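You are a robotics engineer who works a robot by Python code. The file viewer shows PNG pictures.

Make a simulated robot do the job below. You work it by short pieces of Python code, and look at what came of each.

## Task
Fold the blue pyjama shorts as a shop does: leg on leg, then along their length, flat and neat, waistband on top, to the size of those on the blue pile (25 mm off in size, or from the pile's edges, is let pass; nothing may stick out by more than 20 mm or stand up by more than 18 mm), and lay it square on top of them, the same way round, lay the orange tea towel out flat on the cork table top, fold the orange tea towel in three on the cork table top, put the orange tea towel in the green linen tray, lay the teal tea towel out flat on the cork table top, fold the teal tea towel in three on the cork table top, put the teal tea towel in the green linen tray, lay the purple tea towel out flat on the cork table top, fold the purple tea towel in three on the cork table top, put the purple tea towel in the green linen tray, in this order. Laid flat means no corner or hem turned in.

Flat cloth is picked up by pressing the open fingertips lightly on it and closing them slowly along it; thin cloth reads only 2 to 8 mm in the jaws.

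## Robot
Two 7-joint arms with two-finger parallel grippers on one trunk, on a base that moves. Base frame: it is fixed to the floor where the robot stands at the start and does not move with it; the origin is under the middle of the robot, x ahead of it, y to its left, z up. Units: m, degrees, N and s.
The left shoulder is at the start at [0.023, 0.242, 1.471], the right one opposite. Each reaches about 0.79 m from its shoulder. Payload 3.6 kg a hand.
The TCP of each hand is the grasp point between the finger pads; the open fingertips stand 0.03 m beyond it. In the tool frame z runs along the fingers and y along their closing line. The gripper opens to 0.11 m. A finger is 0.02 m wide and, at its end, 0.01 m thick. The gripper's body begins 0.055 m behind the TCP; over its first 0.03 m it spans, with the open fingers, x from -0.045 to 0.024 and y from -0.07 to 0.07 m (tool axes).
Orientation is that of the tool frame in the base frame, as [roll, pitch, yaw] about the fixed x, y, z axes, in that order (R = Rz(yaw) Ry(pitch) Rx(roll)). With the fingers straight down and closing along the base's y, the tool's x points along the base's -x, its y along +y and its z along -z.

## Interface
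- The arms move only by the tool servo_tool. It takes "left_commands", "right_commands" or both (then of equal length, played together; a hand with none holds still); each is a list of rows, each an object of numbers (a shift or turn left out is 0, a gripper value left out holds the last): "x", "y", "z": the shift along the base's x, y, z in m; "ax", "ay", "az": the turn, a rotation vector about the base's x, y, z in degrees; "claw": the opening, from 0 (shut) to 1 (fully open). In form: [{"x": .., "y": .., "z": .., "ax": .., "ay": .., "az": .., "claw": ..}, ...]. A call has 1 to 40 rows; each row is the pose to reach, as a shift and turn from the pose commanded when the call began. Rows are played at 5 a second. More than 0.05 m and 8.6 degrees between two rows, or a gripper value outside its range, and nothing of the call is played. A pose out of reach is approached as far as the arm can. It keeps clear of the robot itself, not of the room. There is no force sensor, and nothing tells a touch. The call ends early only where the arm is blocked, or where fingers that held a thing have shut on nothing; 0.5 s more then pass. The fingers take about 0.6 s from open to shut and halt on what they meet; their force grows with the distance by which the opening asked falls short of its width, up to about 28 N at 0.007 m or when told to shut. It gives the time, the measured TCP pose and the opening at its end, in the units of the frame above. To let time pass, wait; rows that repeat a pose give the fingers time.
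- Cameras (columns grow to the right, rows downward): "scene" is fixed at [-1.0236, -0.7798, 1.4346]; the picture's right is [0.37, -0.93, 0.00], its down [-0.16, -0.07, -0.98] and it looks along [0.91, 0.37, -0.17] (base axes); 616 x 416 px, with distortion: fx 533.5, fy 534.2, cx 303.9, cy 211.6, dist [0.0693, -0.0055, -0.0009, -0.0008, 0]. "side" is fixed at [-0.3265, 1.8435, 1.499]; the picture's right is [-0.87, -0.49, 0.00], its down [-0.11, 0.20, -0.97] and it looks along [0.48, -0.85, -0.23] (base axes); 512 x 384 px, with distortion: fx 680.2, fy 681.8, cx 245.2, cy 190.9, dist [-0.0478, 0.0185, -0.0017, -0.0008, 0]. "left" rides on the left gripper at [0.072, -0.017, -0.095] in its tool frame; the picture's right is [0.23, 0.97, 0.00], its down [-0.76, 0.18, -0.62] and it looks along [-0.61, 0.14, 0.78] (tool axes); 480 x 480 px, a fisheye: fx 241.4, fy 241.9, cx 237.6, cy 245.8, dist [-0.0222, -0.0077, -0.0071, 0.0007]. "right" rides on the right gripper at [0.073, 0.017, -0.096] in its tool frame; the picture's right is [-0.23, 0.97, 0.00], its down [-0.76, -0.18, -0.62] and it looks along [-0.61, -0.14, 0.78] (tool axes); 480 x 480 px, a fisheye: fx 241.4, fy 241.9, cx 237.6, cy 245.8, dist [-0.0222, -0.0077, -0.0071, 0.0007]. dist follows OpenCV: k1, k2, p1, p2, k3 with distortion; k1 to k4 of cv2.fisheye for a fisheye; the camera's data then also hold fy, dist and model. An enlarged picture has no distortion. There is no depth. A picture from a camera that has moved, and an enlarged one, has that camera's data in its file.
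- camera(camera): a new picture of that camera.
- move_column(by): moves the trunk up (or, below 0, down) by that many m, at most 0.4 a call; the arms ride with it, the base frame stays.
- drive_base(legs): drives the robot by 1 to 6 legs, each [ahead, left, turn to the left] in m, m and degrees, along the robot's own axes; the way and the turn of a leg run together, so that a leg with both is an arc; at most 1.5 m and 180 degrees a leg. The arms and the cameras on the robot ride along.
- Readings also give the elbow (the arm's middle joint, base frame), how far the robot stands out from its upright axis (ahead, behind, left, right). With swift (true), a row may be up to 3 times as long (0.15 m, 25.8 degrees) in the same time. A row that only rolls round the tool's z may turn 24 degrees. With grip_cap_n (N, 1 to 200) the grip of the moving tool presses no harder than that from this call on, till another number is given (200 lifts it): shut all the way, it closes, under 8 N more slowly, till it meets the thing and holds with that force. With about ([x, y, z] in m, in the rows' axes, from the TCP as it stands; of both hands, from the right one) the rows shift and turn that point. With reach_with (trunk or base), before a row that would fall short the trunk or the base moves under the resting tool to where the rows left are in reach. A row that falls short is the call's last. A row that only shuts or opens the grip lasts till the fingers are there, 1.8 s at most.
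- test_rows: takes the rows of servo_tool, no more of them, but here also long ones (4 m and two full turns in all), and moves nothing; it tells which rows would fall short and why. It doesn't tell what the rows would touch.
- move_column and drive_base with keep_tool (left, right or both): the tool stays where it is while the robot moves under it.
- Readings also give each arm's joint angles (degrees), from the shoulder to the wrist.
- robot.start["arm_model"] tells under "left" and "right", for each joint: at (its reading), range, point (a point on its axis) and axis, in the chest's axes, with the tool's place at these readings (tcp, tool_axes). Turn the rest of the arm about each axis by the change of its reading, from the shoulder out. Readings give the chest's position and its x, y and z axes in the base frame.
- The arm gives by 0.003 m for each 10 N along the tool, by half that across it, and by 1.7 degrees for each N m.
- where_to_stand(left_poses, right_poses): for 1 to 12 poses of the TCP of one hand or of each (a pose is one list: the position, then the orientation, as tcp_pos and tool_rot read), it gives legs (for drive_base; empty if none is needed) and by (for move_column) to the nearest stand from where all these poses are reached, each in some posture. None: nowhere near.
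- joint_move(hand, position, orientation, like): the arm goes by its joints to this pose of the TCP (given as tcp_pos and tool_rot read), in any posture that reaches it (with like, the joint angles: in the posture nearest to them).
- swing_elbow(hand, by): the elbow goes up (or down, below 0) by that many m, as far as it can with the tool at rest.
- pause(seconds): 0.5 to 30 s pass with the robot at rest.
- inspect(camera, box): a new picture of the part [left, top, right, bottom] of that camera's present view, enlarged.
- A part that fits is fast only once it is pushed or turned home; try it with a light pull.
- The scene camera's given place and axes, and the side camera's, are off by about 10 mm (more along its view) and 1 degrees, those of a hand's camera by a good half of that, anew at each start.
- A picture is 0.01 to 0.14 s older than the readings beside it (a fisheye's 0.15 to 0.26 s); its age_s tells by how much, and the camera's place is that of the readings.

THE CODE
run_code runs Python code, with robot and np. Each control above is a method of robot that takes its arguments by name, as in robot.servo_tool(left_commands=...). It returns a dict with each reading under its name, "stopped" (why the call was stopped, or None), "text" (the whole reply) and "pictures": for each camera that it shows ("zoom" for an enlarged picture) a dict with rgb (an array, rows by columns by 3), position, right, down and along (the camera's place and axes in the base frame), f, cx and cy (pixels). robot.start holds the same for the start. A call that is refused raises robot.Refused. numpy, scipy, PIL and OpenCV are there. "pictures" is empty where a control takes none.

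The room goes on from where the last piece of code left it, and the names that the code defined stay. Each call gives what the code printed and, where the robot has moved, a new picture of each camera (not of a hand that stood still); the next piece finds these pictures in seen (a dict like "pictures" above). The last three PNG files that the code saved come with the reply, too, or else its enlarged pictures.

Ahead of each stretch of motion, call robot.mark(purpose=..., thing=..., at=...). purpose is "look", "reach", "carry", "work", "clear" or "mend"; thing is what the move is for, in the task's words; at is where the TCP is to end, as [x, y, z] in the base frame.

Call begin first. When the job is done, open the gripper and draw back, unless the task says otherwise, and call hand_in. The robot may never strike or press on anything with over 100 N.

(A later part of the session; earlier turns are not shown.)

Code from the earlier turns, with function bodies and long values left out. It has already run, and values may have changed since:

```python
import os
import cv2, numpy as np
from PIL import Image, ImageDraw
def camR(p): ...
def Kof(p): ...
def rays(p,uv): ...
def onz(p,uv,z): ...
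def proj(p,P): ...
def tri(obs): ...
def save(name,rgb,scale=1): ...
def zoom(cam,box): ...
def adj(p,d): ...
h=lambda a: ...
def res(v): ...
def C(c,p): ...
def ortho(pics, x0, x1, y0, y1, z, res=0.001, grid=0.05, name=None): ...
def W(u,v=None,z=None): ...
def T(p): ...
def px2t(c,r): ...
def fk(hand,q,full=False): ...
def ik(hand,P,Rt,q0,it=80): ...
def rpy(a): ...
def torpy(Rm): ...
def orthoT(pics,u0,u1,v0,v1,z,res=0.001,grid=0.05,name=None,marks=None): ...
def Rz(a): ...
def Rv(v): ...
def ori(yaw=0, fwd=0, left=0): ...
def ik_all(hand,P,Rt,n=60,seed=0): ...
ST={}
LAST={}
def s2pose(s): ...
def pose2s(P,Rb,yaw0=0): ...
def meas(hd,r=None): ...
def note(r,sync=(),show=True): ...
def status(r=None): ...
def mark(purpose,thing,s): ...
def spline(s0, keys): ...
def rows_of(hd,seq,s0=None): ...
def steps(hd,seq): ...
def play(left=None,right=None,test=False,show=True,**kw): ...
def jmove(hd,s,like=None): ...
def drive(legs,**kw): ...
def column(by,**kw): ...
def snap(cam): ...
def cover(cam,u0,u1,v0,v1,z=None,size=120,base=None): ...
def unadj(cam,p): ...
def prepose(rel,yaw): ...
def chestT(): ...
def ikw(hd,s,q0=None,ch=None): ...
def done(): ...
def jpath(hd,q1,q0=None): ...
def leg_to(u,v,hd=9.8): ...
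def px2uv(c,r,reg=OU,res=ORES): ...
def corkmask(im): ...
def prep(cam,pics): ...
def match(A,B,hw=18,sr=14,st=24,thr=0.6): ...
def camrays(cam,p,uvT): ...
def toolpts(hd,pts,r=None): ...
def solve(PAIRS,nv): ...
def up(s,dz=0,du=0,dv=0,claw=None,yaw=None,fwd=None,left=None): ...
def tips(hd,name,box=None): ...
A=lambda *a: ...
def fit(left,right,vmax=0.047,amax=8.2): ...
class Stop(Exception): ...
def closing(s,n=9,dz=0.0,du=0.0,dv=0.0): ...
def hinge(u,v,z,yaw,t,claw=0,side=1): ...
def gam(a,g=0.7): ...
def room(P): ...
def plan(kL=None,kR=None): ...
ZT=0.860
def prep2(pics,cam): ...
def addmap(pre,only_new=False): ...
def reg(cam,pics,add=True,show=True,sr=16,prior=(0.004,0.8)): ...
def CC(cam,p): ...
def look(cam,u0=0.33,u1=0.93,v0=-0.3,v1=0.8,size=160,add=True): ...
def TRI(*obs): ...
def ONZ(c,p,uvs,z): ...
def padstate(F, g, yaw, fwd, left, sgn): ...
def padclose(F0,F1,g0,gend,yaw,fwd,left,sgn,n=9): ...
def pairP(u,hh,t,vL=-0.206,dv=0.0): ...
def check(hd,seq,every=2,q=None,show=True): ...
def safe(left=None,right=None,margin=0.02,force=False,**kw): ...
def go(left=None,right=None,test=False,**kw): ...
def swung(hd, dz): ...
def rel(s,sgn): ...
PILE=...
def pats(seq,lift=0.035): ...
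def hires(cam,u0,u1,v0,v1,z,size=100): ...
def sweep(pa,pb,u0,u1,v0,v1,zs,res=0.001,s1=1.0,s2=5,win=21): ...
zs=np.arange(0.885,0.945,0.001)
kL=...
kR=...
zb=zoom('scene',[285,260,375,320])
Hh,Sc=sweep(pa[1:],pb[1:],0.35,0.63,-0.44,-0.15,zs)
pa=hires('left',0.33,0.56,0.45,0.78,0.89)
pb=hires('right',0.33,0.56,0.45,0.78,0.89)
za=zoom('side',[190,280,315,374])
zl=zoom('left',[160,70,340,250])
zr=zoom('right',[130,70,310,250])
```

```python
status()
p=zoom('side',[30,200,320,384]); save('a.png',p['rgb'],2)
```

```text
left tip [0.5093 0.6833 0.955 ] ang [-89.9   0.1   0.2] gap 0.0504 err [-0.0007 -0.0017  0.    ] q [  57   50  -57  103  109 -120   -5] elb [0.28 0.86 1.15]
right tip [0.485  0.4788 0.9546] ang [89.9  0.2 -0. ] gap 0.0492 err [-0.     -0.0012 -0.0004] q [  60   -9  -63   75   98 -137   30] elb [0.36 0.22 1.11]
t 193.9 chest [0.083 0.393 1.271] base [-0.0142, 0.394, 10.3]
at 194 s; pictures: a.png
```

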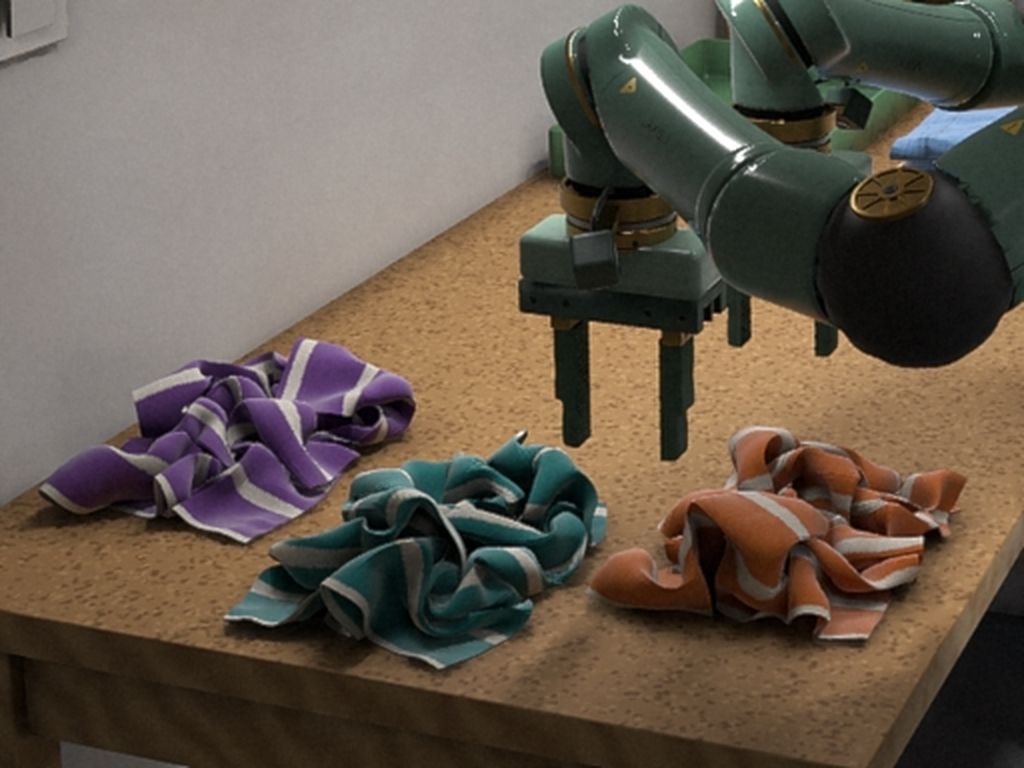

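```python
pl=robot.camera(camera='left')['pictures']['left']; pr=robot.camera(camera='right')['pictures']['right']
save('a.png',pl['rgb'],2); save('b.png',pr['rgb'],2)
```

```text
at 194 s; pictures: a.png, b.png
```

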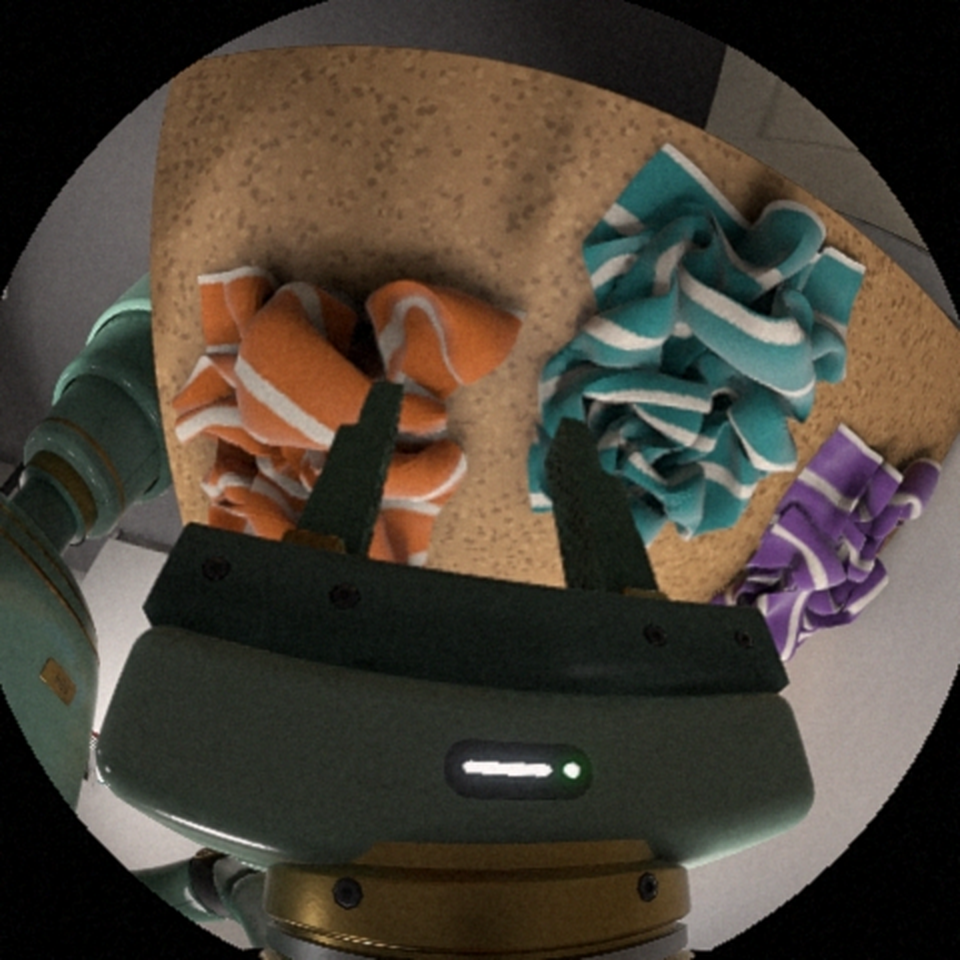

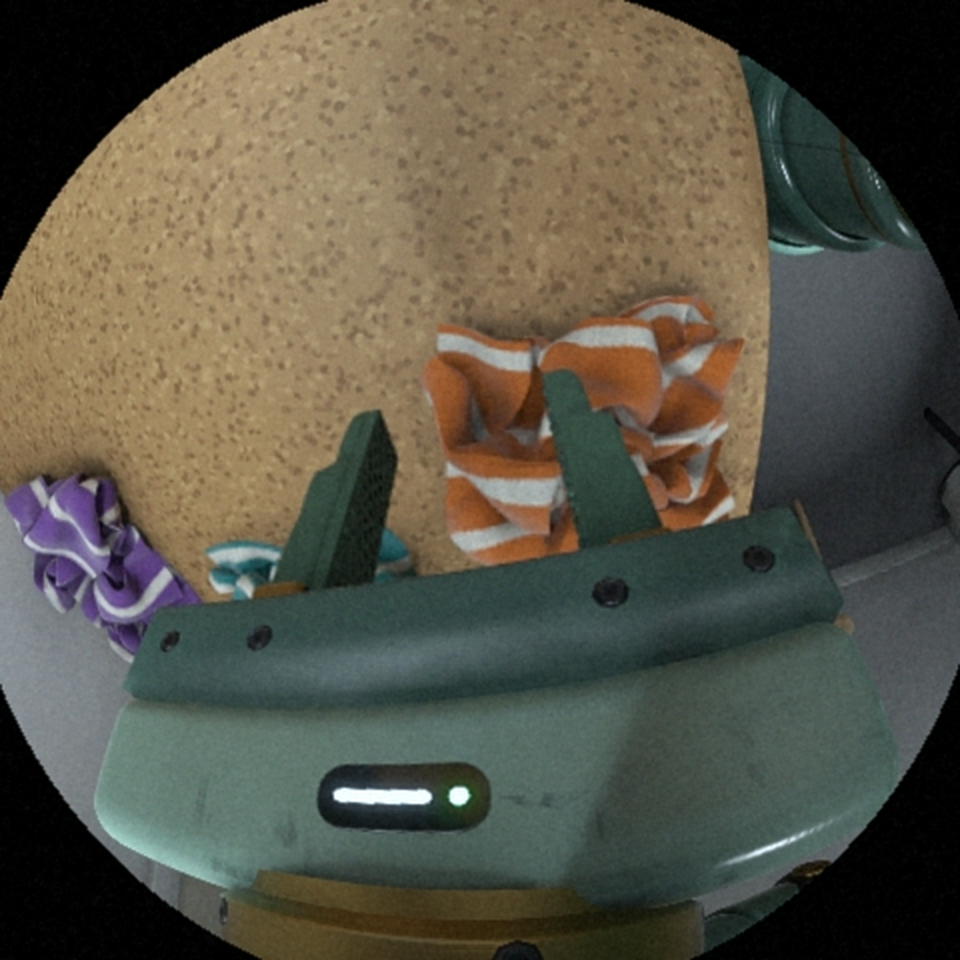

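```python
pL=hires('left',0.42,0.60,0.60,0.76,0.868); pR=hires('right',0.40,0.56,0.42,0.58,0.866)
orthoT(pL,0.42,0.60,0.60,0.76,0.868,res=0.0002,grid=0.02,name='a.png')
orthoT(pR,0.40,0.56,0.42,0.58,0.866,res=0.0002,grid=0.02,name='b.png')
p=zoom('side',[185,300,285,375]); save('c.png',p['rgb'],2)
```

```text
at 194 s; pictures: a.png, b.png, c.png
```

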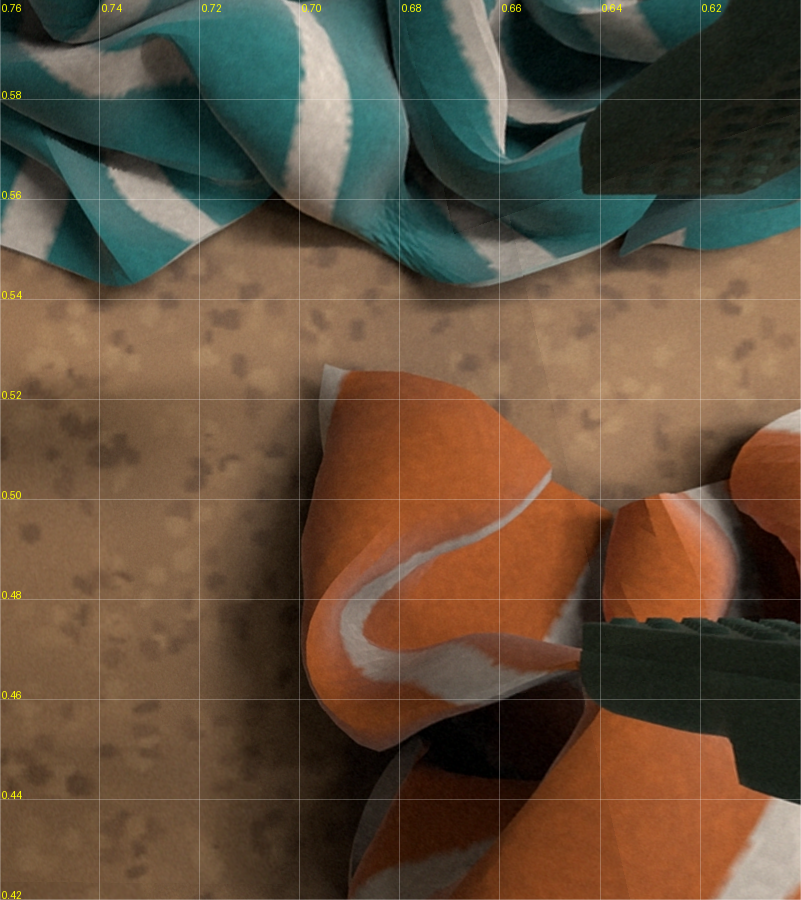

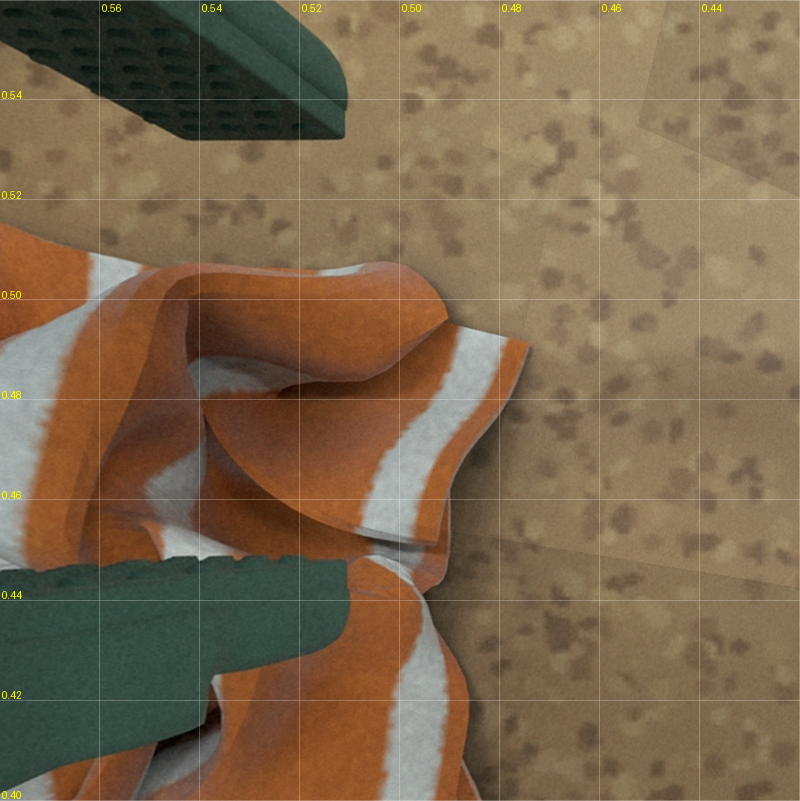

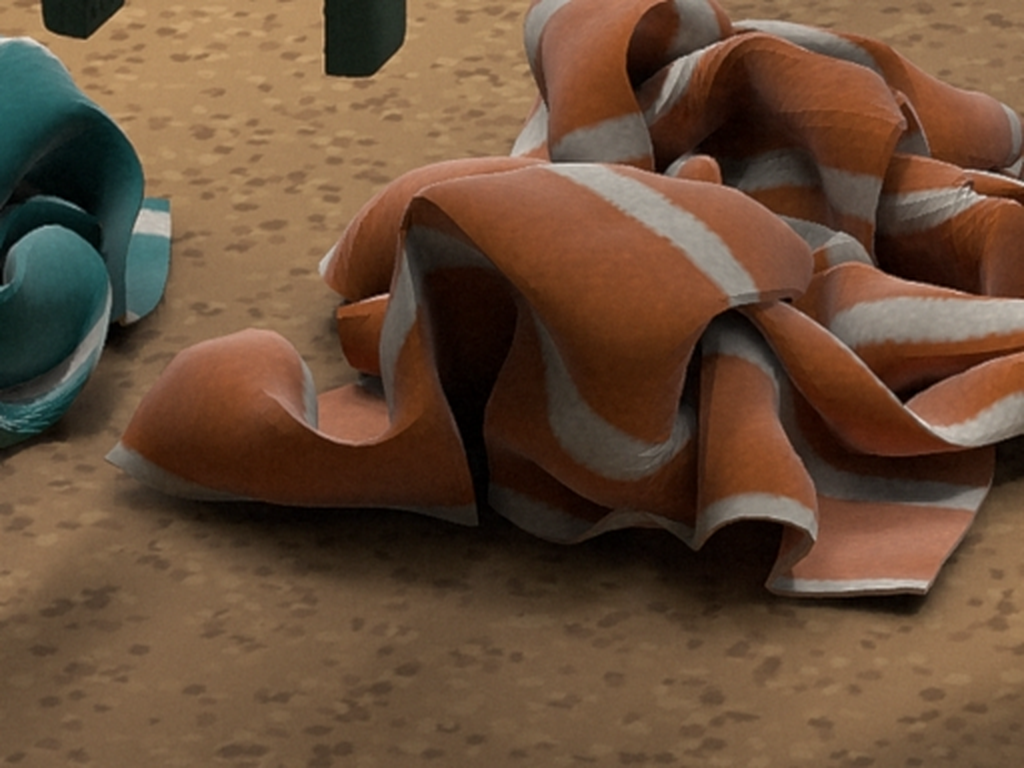

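```python
ps=robot.camera(camera='scene')['pictures']['scene']; print(proj(CC('scene',ps),W(np.array([[0.49,0.475,0.865],[0.5,0.5,0.9]]))))
pd=robot.camera(camera='side')['pictures']['side']; print(proj(CC('side',pd),W(np.array([[0.49,0.475,0.865],[0.5,0.5,0.9]]))))
c=proj(CC('scene',ps),W(np.array([[0.47,0.5,0.88]])))[0]
zs=zoom('scene',[int(c[0]-35),int(c[1]-26),int(c[0]+35),int(c[1]+26)]); save('a.png',gam(zs['rgb']),2)
zd=zoom('side',[215,280,295,340]); save('b.png',zd['rgb'],2)
zr=zoom('right',[195,130,295,230]); save('c.png',zr['rgb'],2)
```

```text
[[100.8509 284.8872]
 [ 95.4597 273.97  ]]
[[249.9639 305.3136]
 [242.2475 294.6199]]
at 194 s; pictures: a.png, b.png, c.png
```

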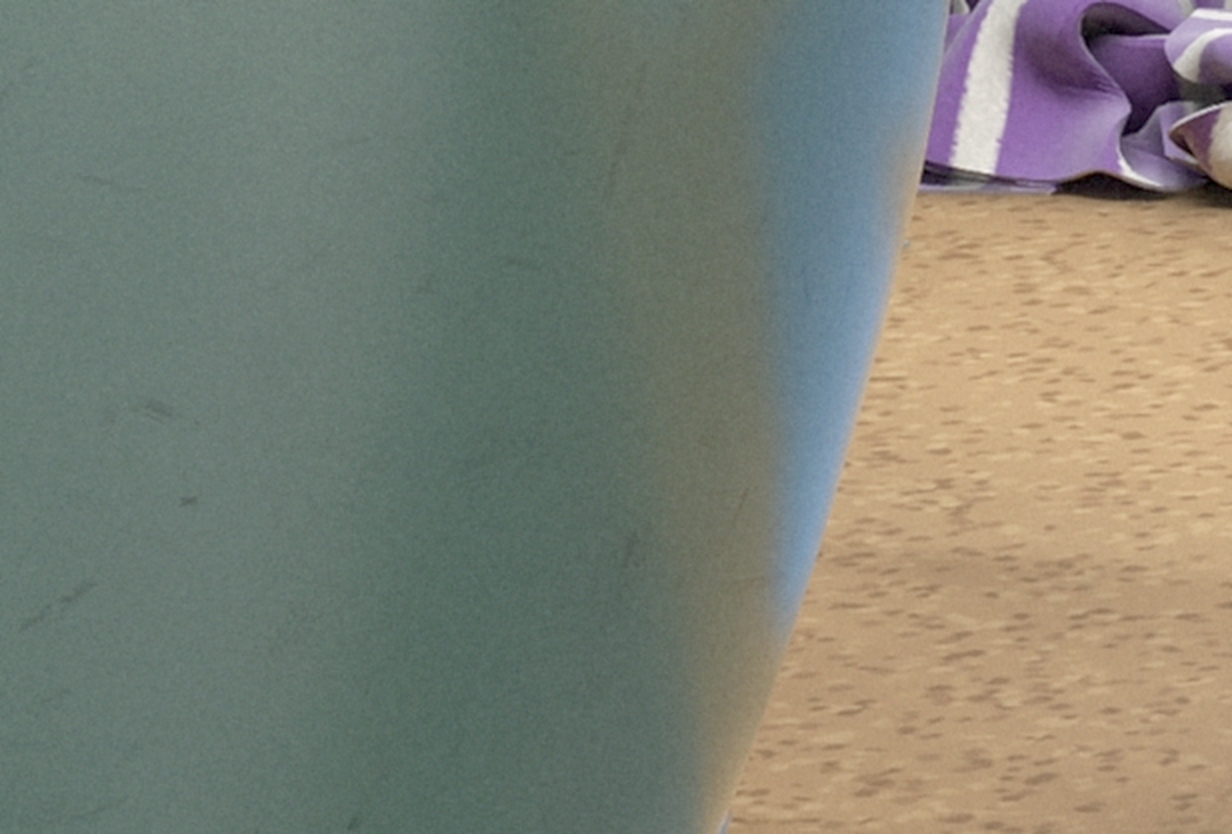

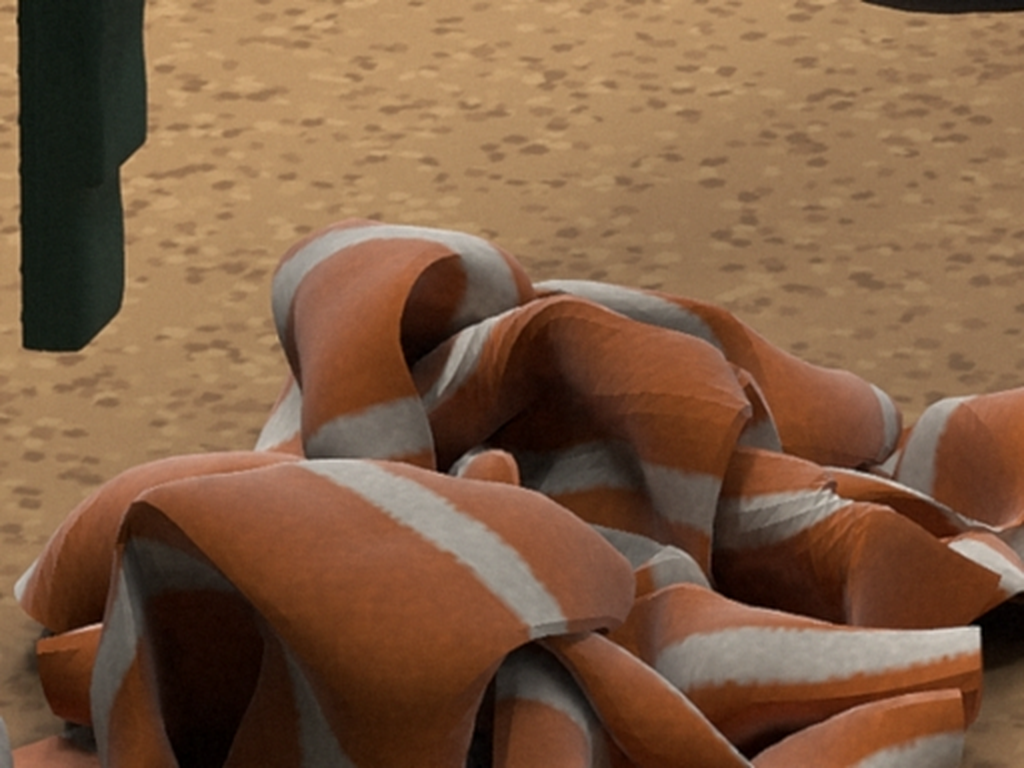

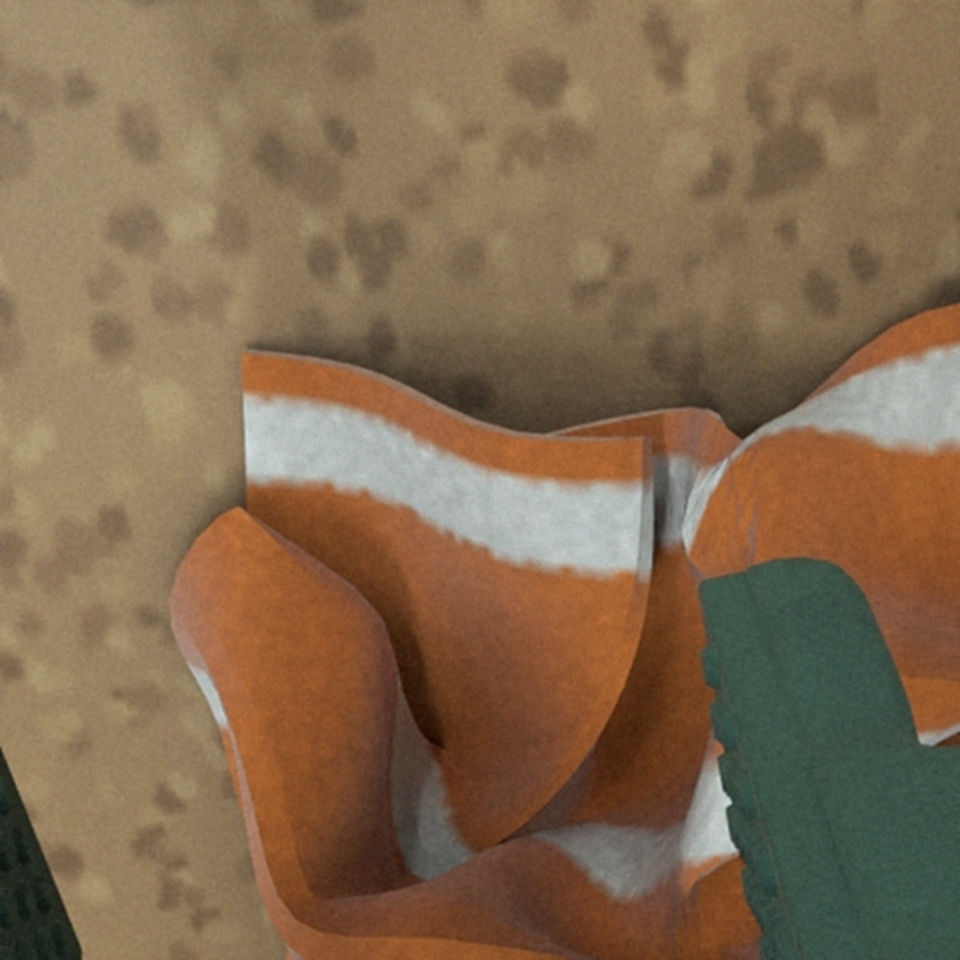

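```python
gl=A(0.5178,0.685,0.859,-90,0,0,0.32); gr=A(0.488,0.485,0.8625,72,0,0,0.30)
mark('reach','orange tea towel',gl)
r=go([(5,up(gl,0.035,-0.001,0.002)),(5,gl)],[(5,up(gr,0.035,0,-0.008)),(5,gr)])
status()
tips('left','a.png'); tips('right','b.png')
```

```text
every row is in reach
left rows 10 max step [0.014 0.   ]
right rows 10 max step [0.013 4.68 ]
left tip [0.5172 0.6842 0.8613] ang [-90.   -0.1   0.4] gap 0.0366 err [-0.0006 -0.0008  0.0023] q [  46   44  -54   92   92 -109  -18] elb [0.27 0.84 1.1 ]
right tip [0.4882 0.4832 0.8652] ang [72.1 -0.3 -0. ] gap 0.034 err [ 0.0002 -0.0018  0.0027] q [  53  -11  -64   63   78 -118   30] elb [0.34 0.24 1.08]
t 196.2 chest [0.082 0.392 1.271] base [-0.0142, 0.3939, 10.3]
left tip [0.5172 0.6842 0.8613] ang [-90.   -0.1   0.4] gap 0.0366 err [-0.0006 -0.0008  0.0023] q [  46   44  -54   92   92 -109  -18] elb [0.27 0.84 1.1 ]
right tip [0.4882 0.4832 0.8652] ang [72.1 -0.3 -0. ] gap 0.034 err [ 0.0002 -0.0018  0.0027] q [  53  -11  -64   63   78 -118   30] elb [0.34 0.24 1.08]
t 196.2 chest [0.082 0.392 1.271] base [-0.0142, 0.3939, 10.3]
at 196 s; pictures: scene, right, left, side, a.png, b.png
```

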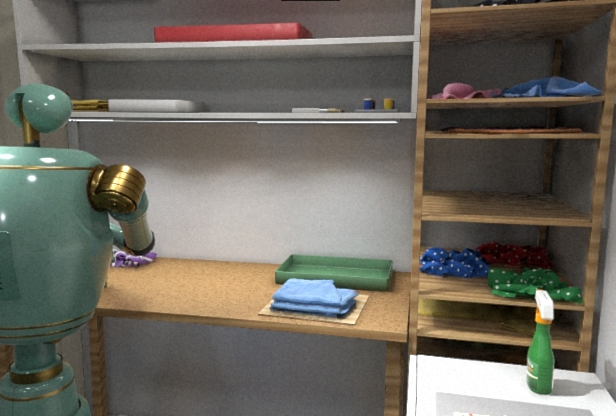

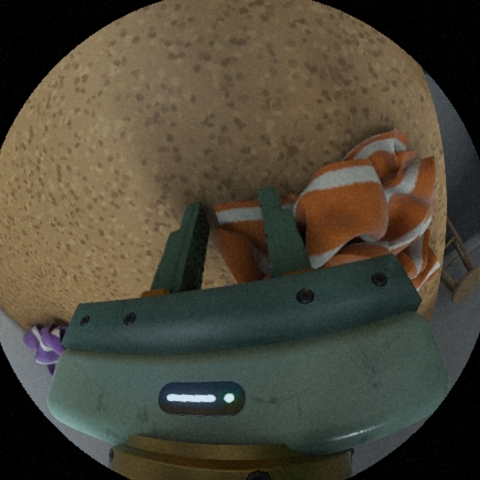

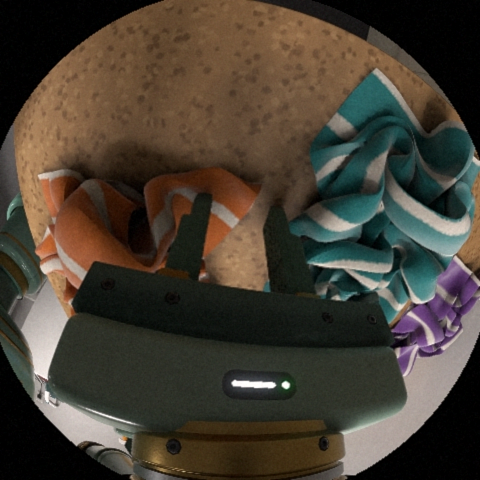

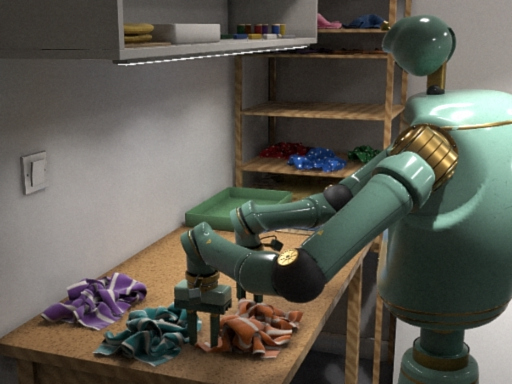

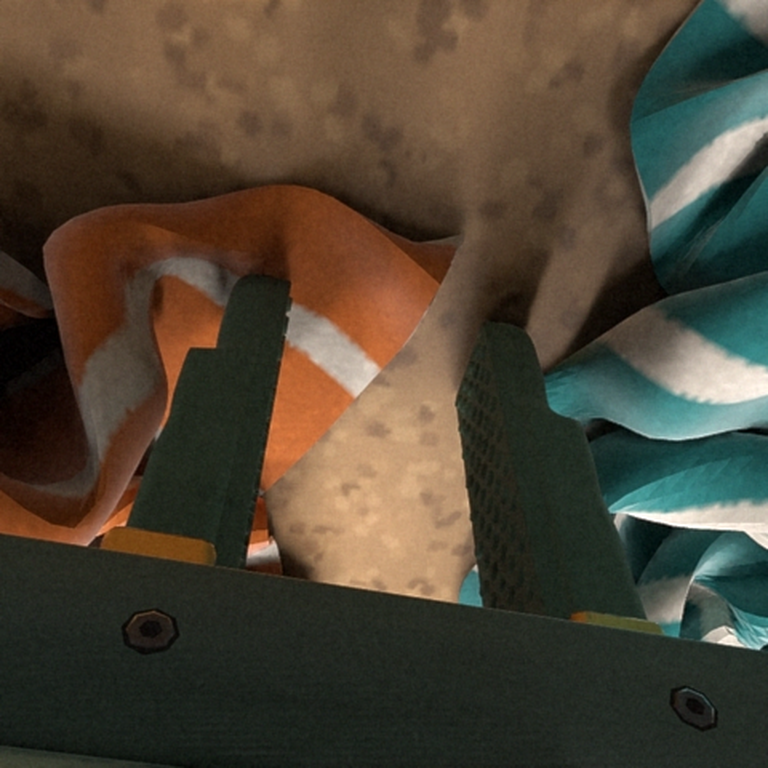

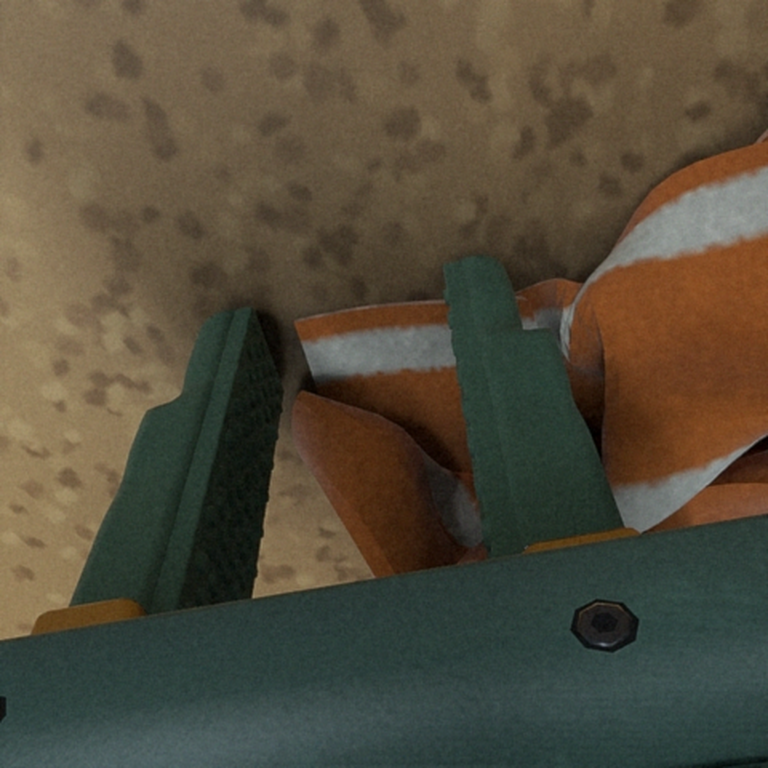

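```python
pL=hires('left',0.45,0.57,0.63,0.75,0.866,size=120)
m=meas('left') 
fing=[[(0.5139+s*0.0183+d*s*0.01,0.682+e*0.01) for d,e in((0,-1),(0,1),(1,1),(1,-1),(0,-1))] for s in(-1,1)]
orthoT(pL,0.45,0.57,0.63,0.75,0.864,res=0.00015,grid=0.02,name='a.png',marks=fing)
zd=zoom('side',[180,315,250,367]); save('b.png',zd['rgb'],2)
```

```text
at 196 s; pictures: a.png, b.png
```

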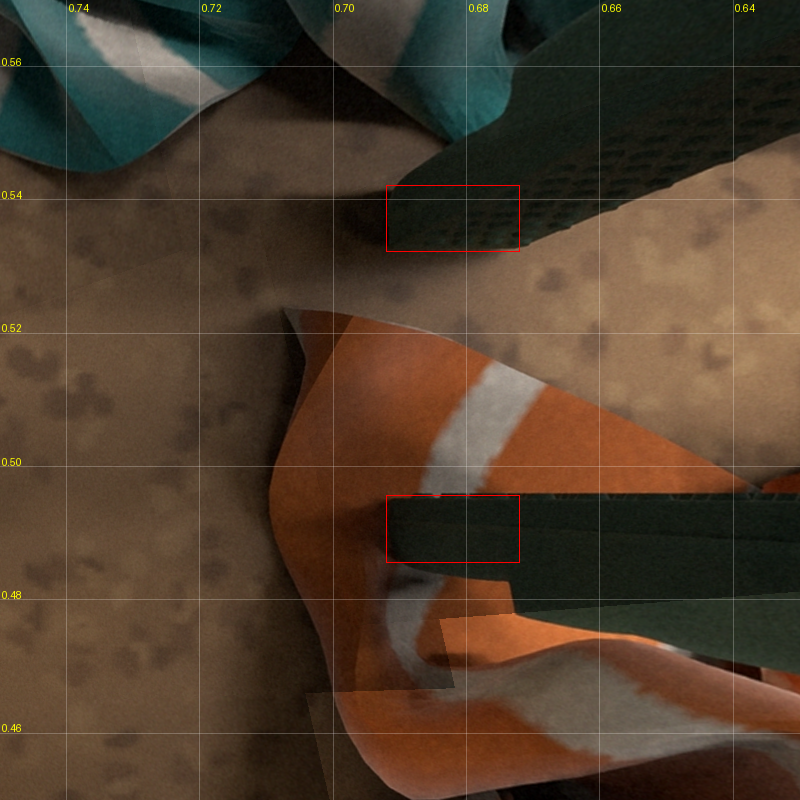

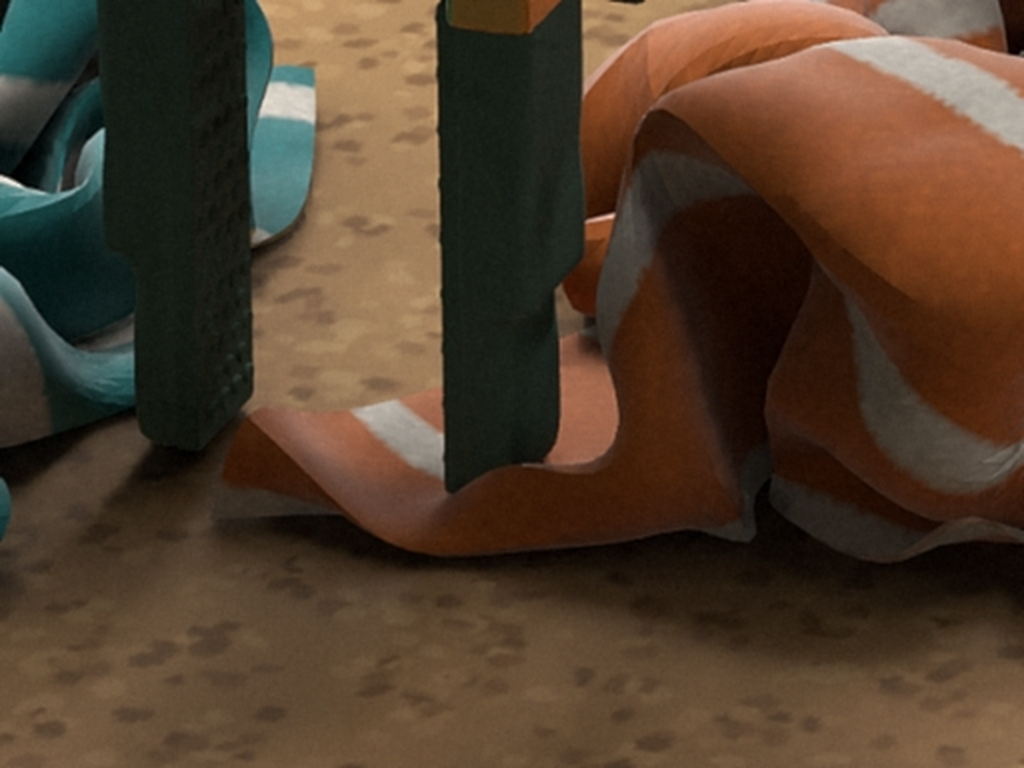

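```python
mark('reach','orange tea towel',ST['left'])
r=safe(closing(ST['left'],n=7,dz=0.001,du=-0.010,dv=0.002),closing(ST['right'],n=7,dz=0.0005,du=-0.003,dv=0.001))
tips('left','a.png'); tips('right','b.png')
zd=zoom('side',[180,315,250,367]); save('c.png',zd['rgb'],2)
```

```text
every row is in reach
left rows 8 max step [0.001 0.   ]
right rows 8 max step [0.001 0.   ]
left tip [0.5072 0.6859 0.8612] ang [-90.1   0.    0.2] gap 0.002 err [-0.0006 -0.0011  0.0012] q [  45   46  -54   94   92 -108  -18] elb [0.27 0.84 1.1 ]
right tip [0.484  0.4864 0.8655] ang [71.9 -0.4  0.5] gap 0.0016 err [-0.001   0.0004  0.0025] q [  52  -11  -64   64   78 -118   30] elb [0.34 0.24 1.08]
t 202.9 chest [0.082 0.393 1.271] base [-0.0142, 0.394, 10.3]
at 203 s; pictures: scene, right, left, side, a.png, b.png, c.png
```

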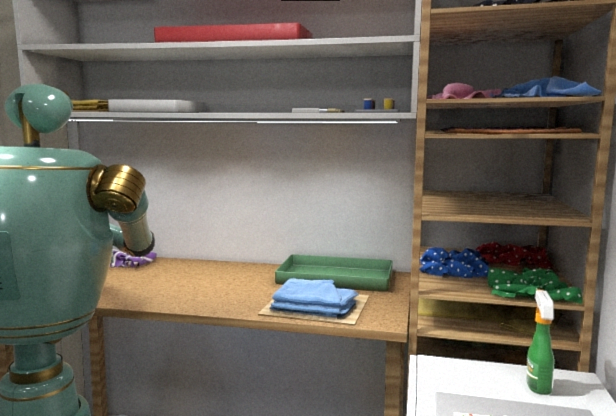

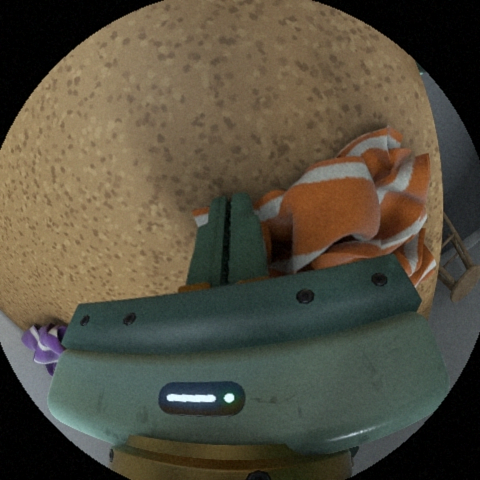

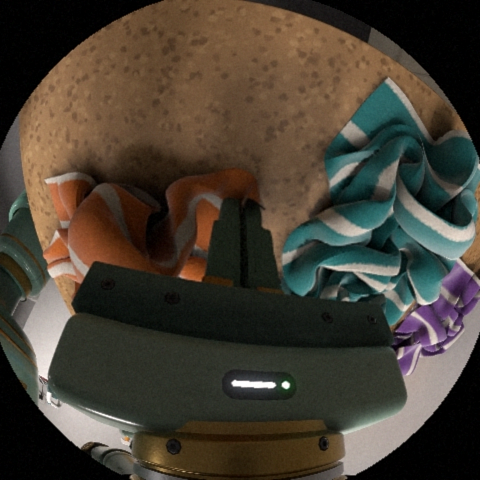

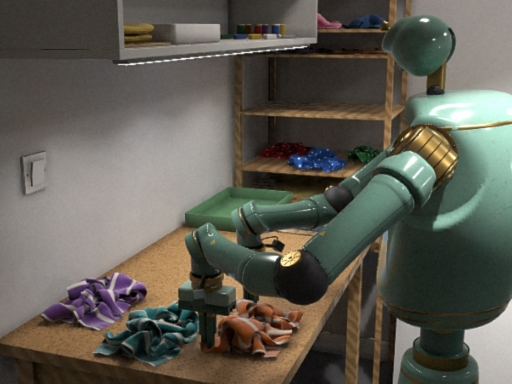

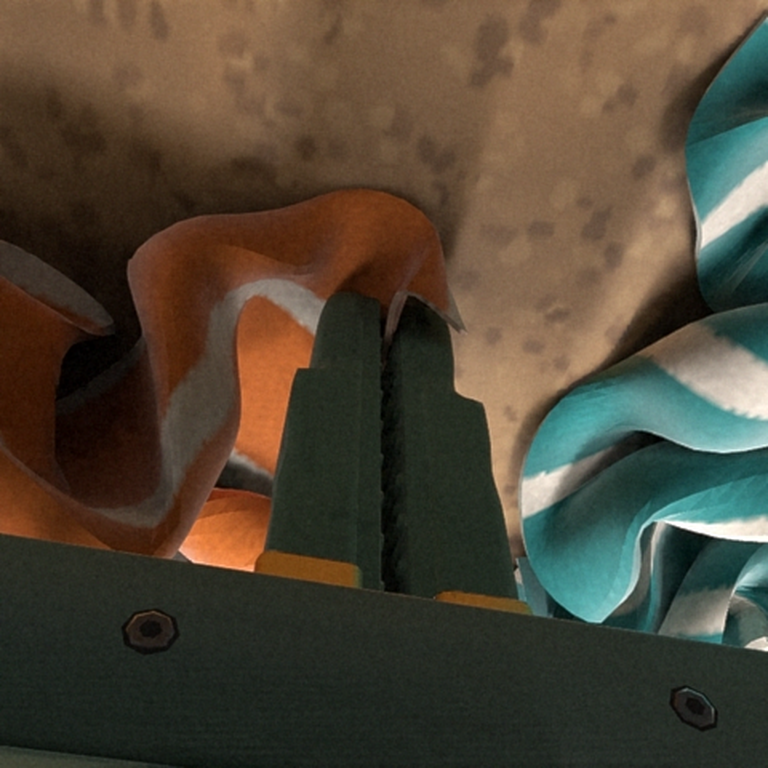

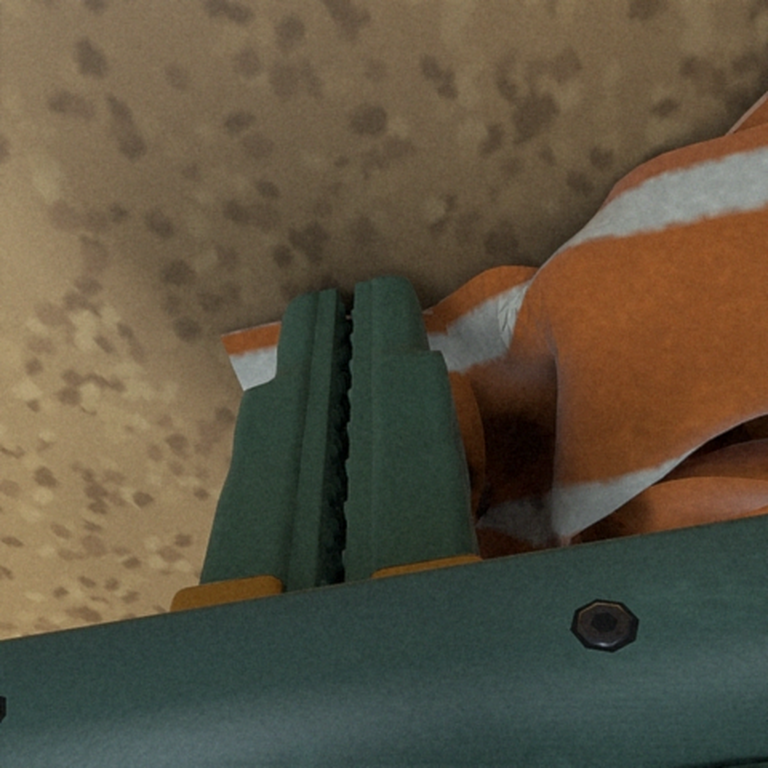

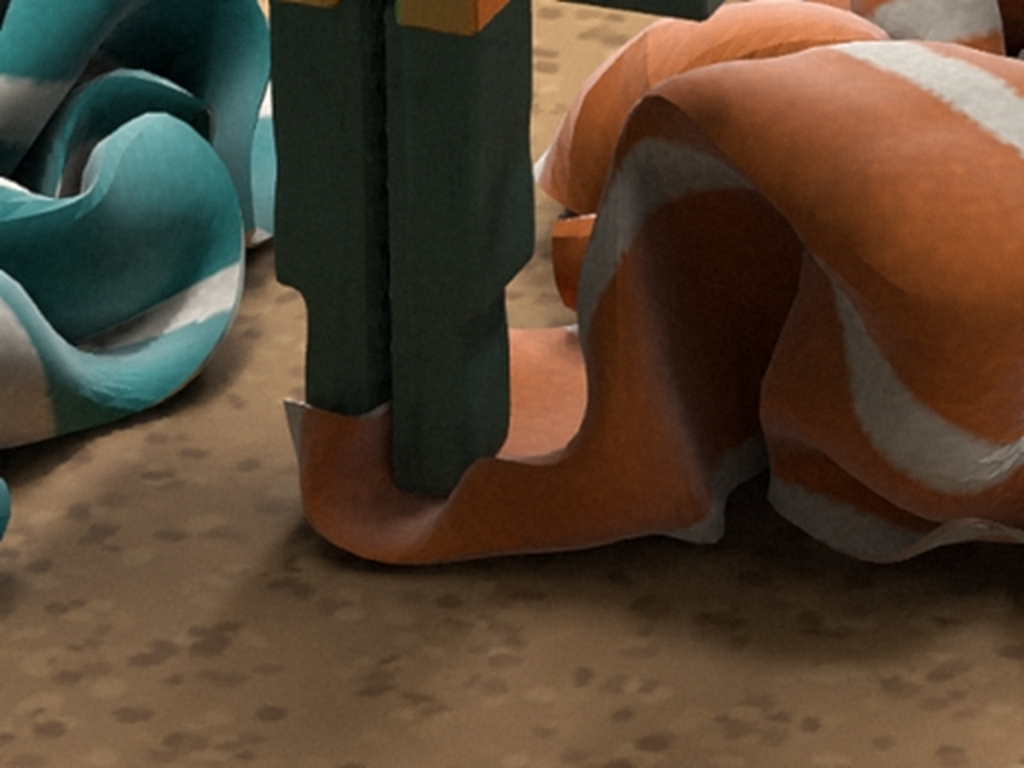

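```python
z=zoom('right',[200,180,260,240]); save('a.png',gam(z['rgb']),2)
pR=hires('right',0.43,0.53,0.44,0.54,0.864,size=100)
orthoT(pR,0.43,0.53,0.44,0.54,0.863,res=0.000125,grid=0.02,name='b.png')
print(robot.start.get('left_opening'),robot.start.get('right_opening'),[k for k in LAST])
print(LAST['text'])
```

```text
None None ['stopped', 'text', 'clock', 'left_tcp_pos', 'left_tool_rot', 'left_finger_gap', 'left_joint angles', 'left_elbow', 'right_tcp_pos', 'right_tool_rot', 'right_finger_gap', 'right_joint angles', 'right_elbow', 'trunk travel left (down, up)', 'robot x, y, heading', 'stands out', 'chest position', 'chest axes', 'arm_model', 'the right hand was carried 0.013 m aside', "left joints allow a turn about the tool's z of", "right joints allow a turn about the tool's z of", 'stopped in row 6 (right hand)']
clock: 202.9
left_tcp_pos: [0.3831, 0.7621, 0.8912]
left_tool_rot: [180.0, -0.2, 99.7]
left_finger_gap: 0.002
left_joint angles: [45.4, 45.8, -54.3, 94.5, 92.2, -108.0, -17.6]
left_elbow: [0.118, 0.876, 1.1029]
right_tcp_pos: [0.3944, 0.5614, 0.8955]
right_tool_rot: [179.5, 0.4, -98.3]
right_finger_gap: 0.0016
right_joint angles: [52.5, -10.9, -63.9, 64.5, 78.3, -118.5, 30.4]
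right_elbow: [0.29, 0.291, 1.076]
left joints allow a turn about the tool's z of: [150.0, -190.0]
right joints allow a turn about the tool's z of: [130.0, -200.0]
trunk travel left (down, up): [-0.385, 0.379]
robot x, y, heading: [-0.0142, 0.394, 10.3]
stands out: [0.51, 0.32, 0.53, 0.3]
chest position: [0.0142, 0.401, 1.271]
chest axes: [[0.981, 0.1754, -0.0823], [-0.176, 0.9844, 0.0], [0.081, 0.0145, 0.9966]]
at 203 s; pictures: a.png, b.png
```

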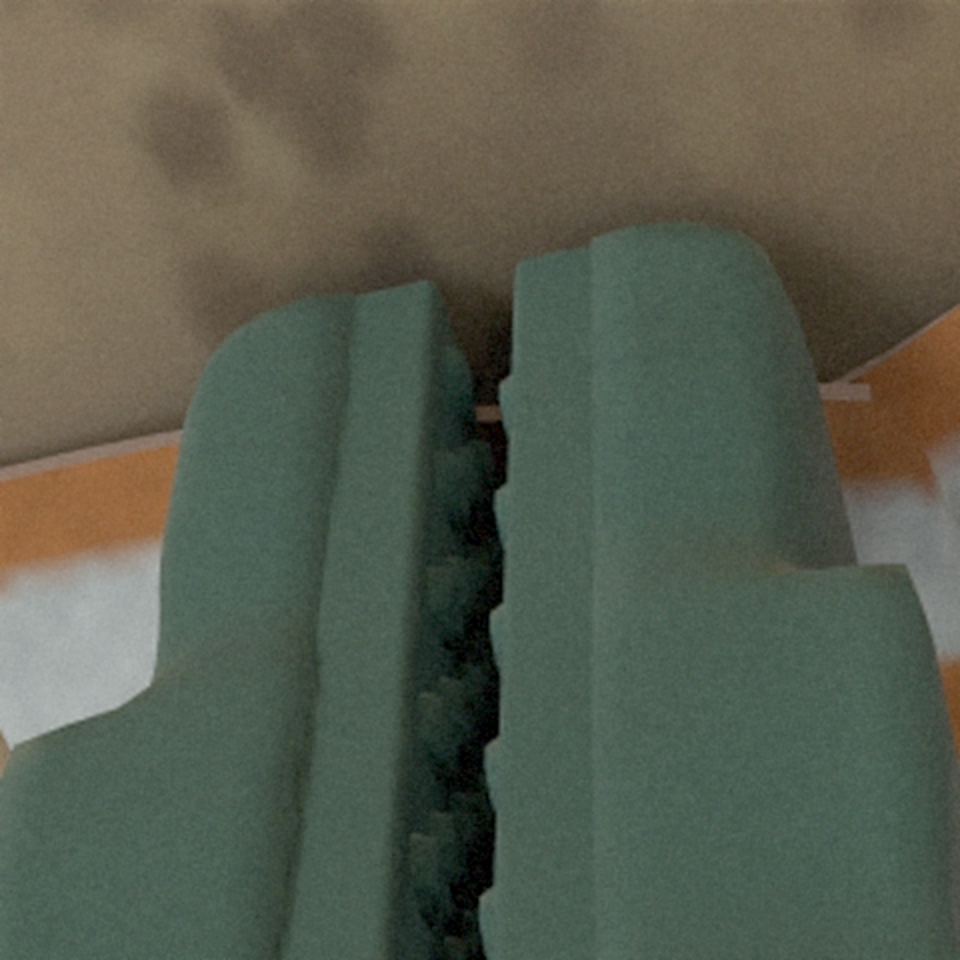

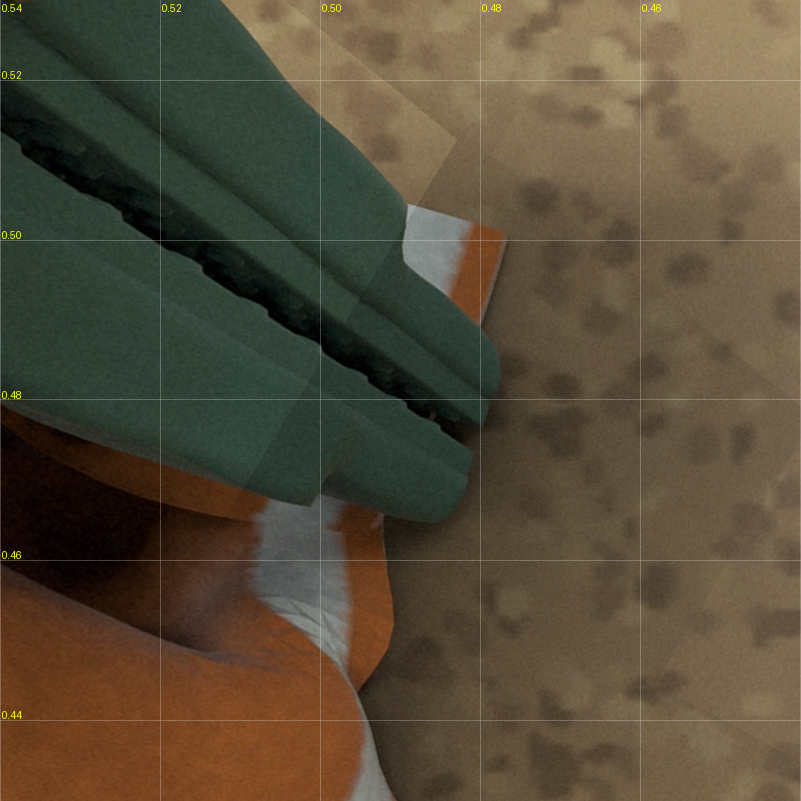

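```python
mark('work','orange tea towel',up(ST['left'],0.03))
r=go([(4,up(ST['left'],0.02))],[(4,up(ST['right'],0.03))])
tips('left','a.png'); tips('right','b.png')
```

```text
every row is in reach
left rows 4 max step [0.006 0.   ]
right rows 4 max step [0.009 0.   ]
left tip [0.5073 0.6862 0.8805] ang [-90.1   0.1   0.2] gap 0.002 err [-0.0005 -0.0008  0.0005] q [  47   47  -54   97   95 -111  -15] elb [0.27 0.85 1.11]
right tip [0.485  0.4849 0.8929] ang [71.8  0.2  0.3] gap 0.0 err [-0.     -0.0011 -0.0001] q [  54  -10  -63   69   83 -125   36] elb [0.34 0.23 1.08]
t 204.1 chest [0.083 0.393 1.271] base [-0.0142, 0.394, 10.3]
at 204 s; pictures: scene, right, left, side, a.png, b.png
```

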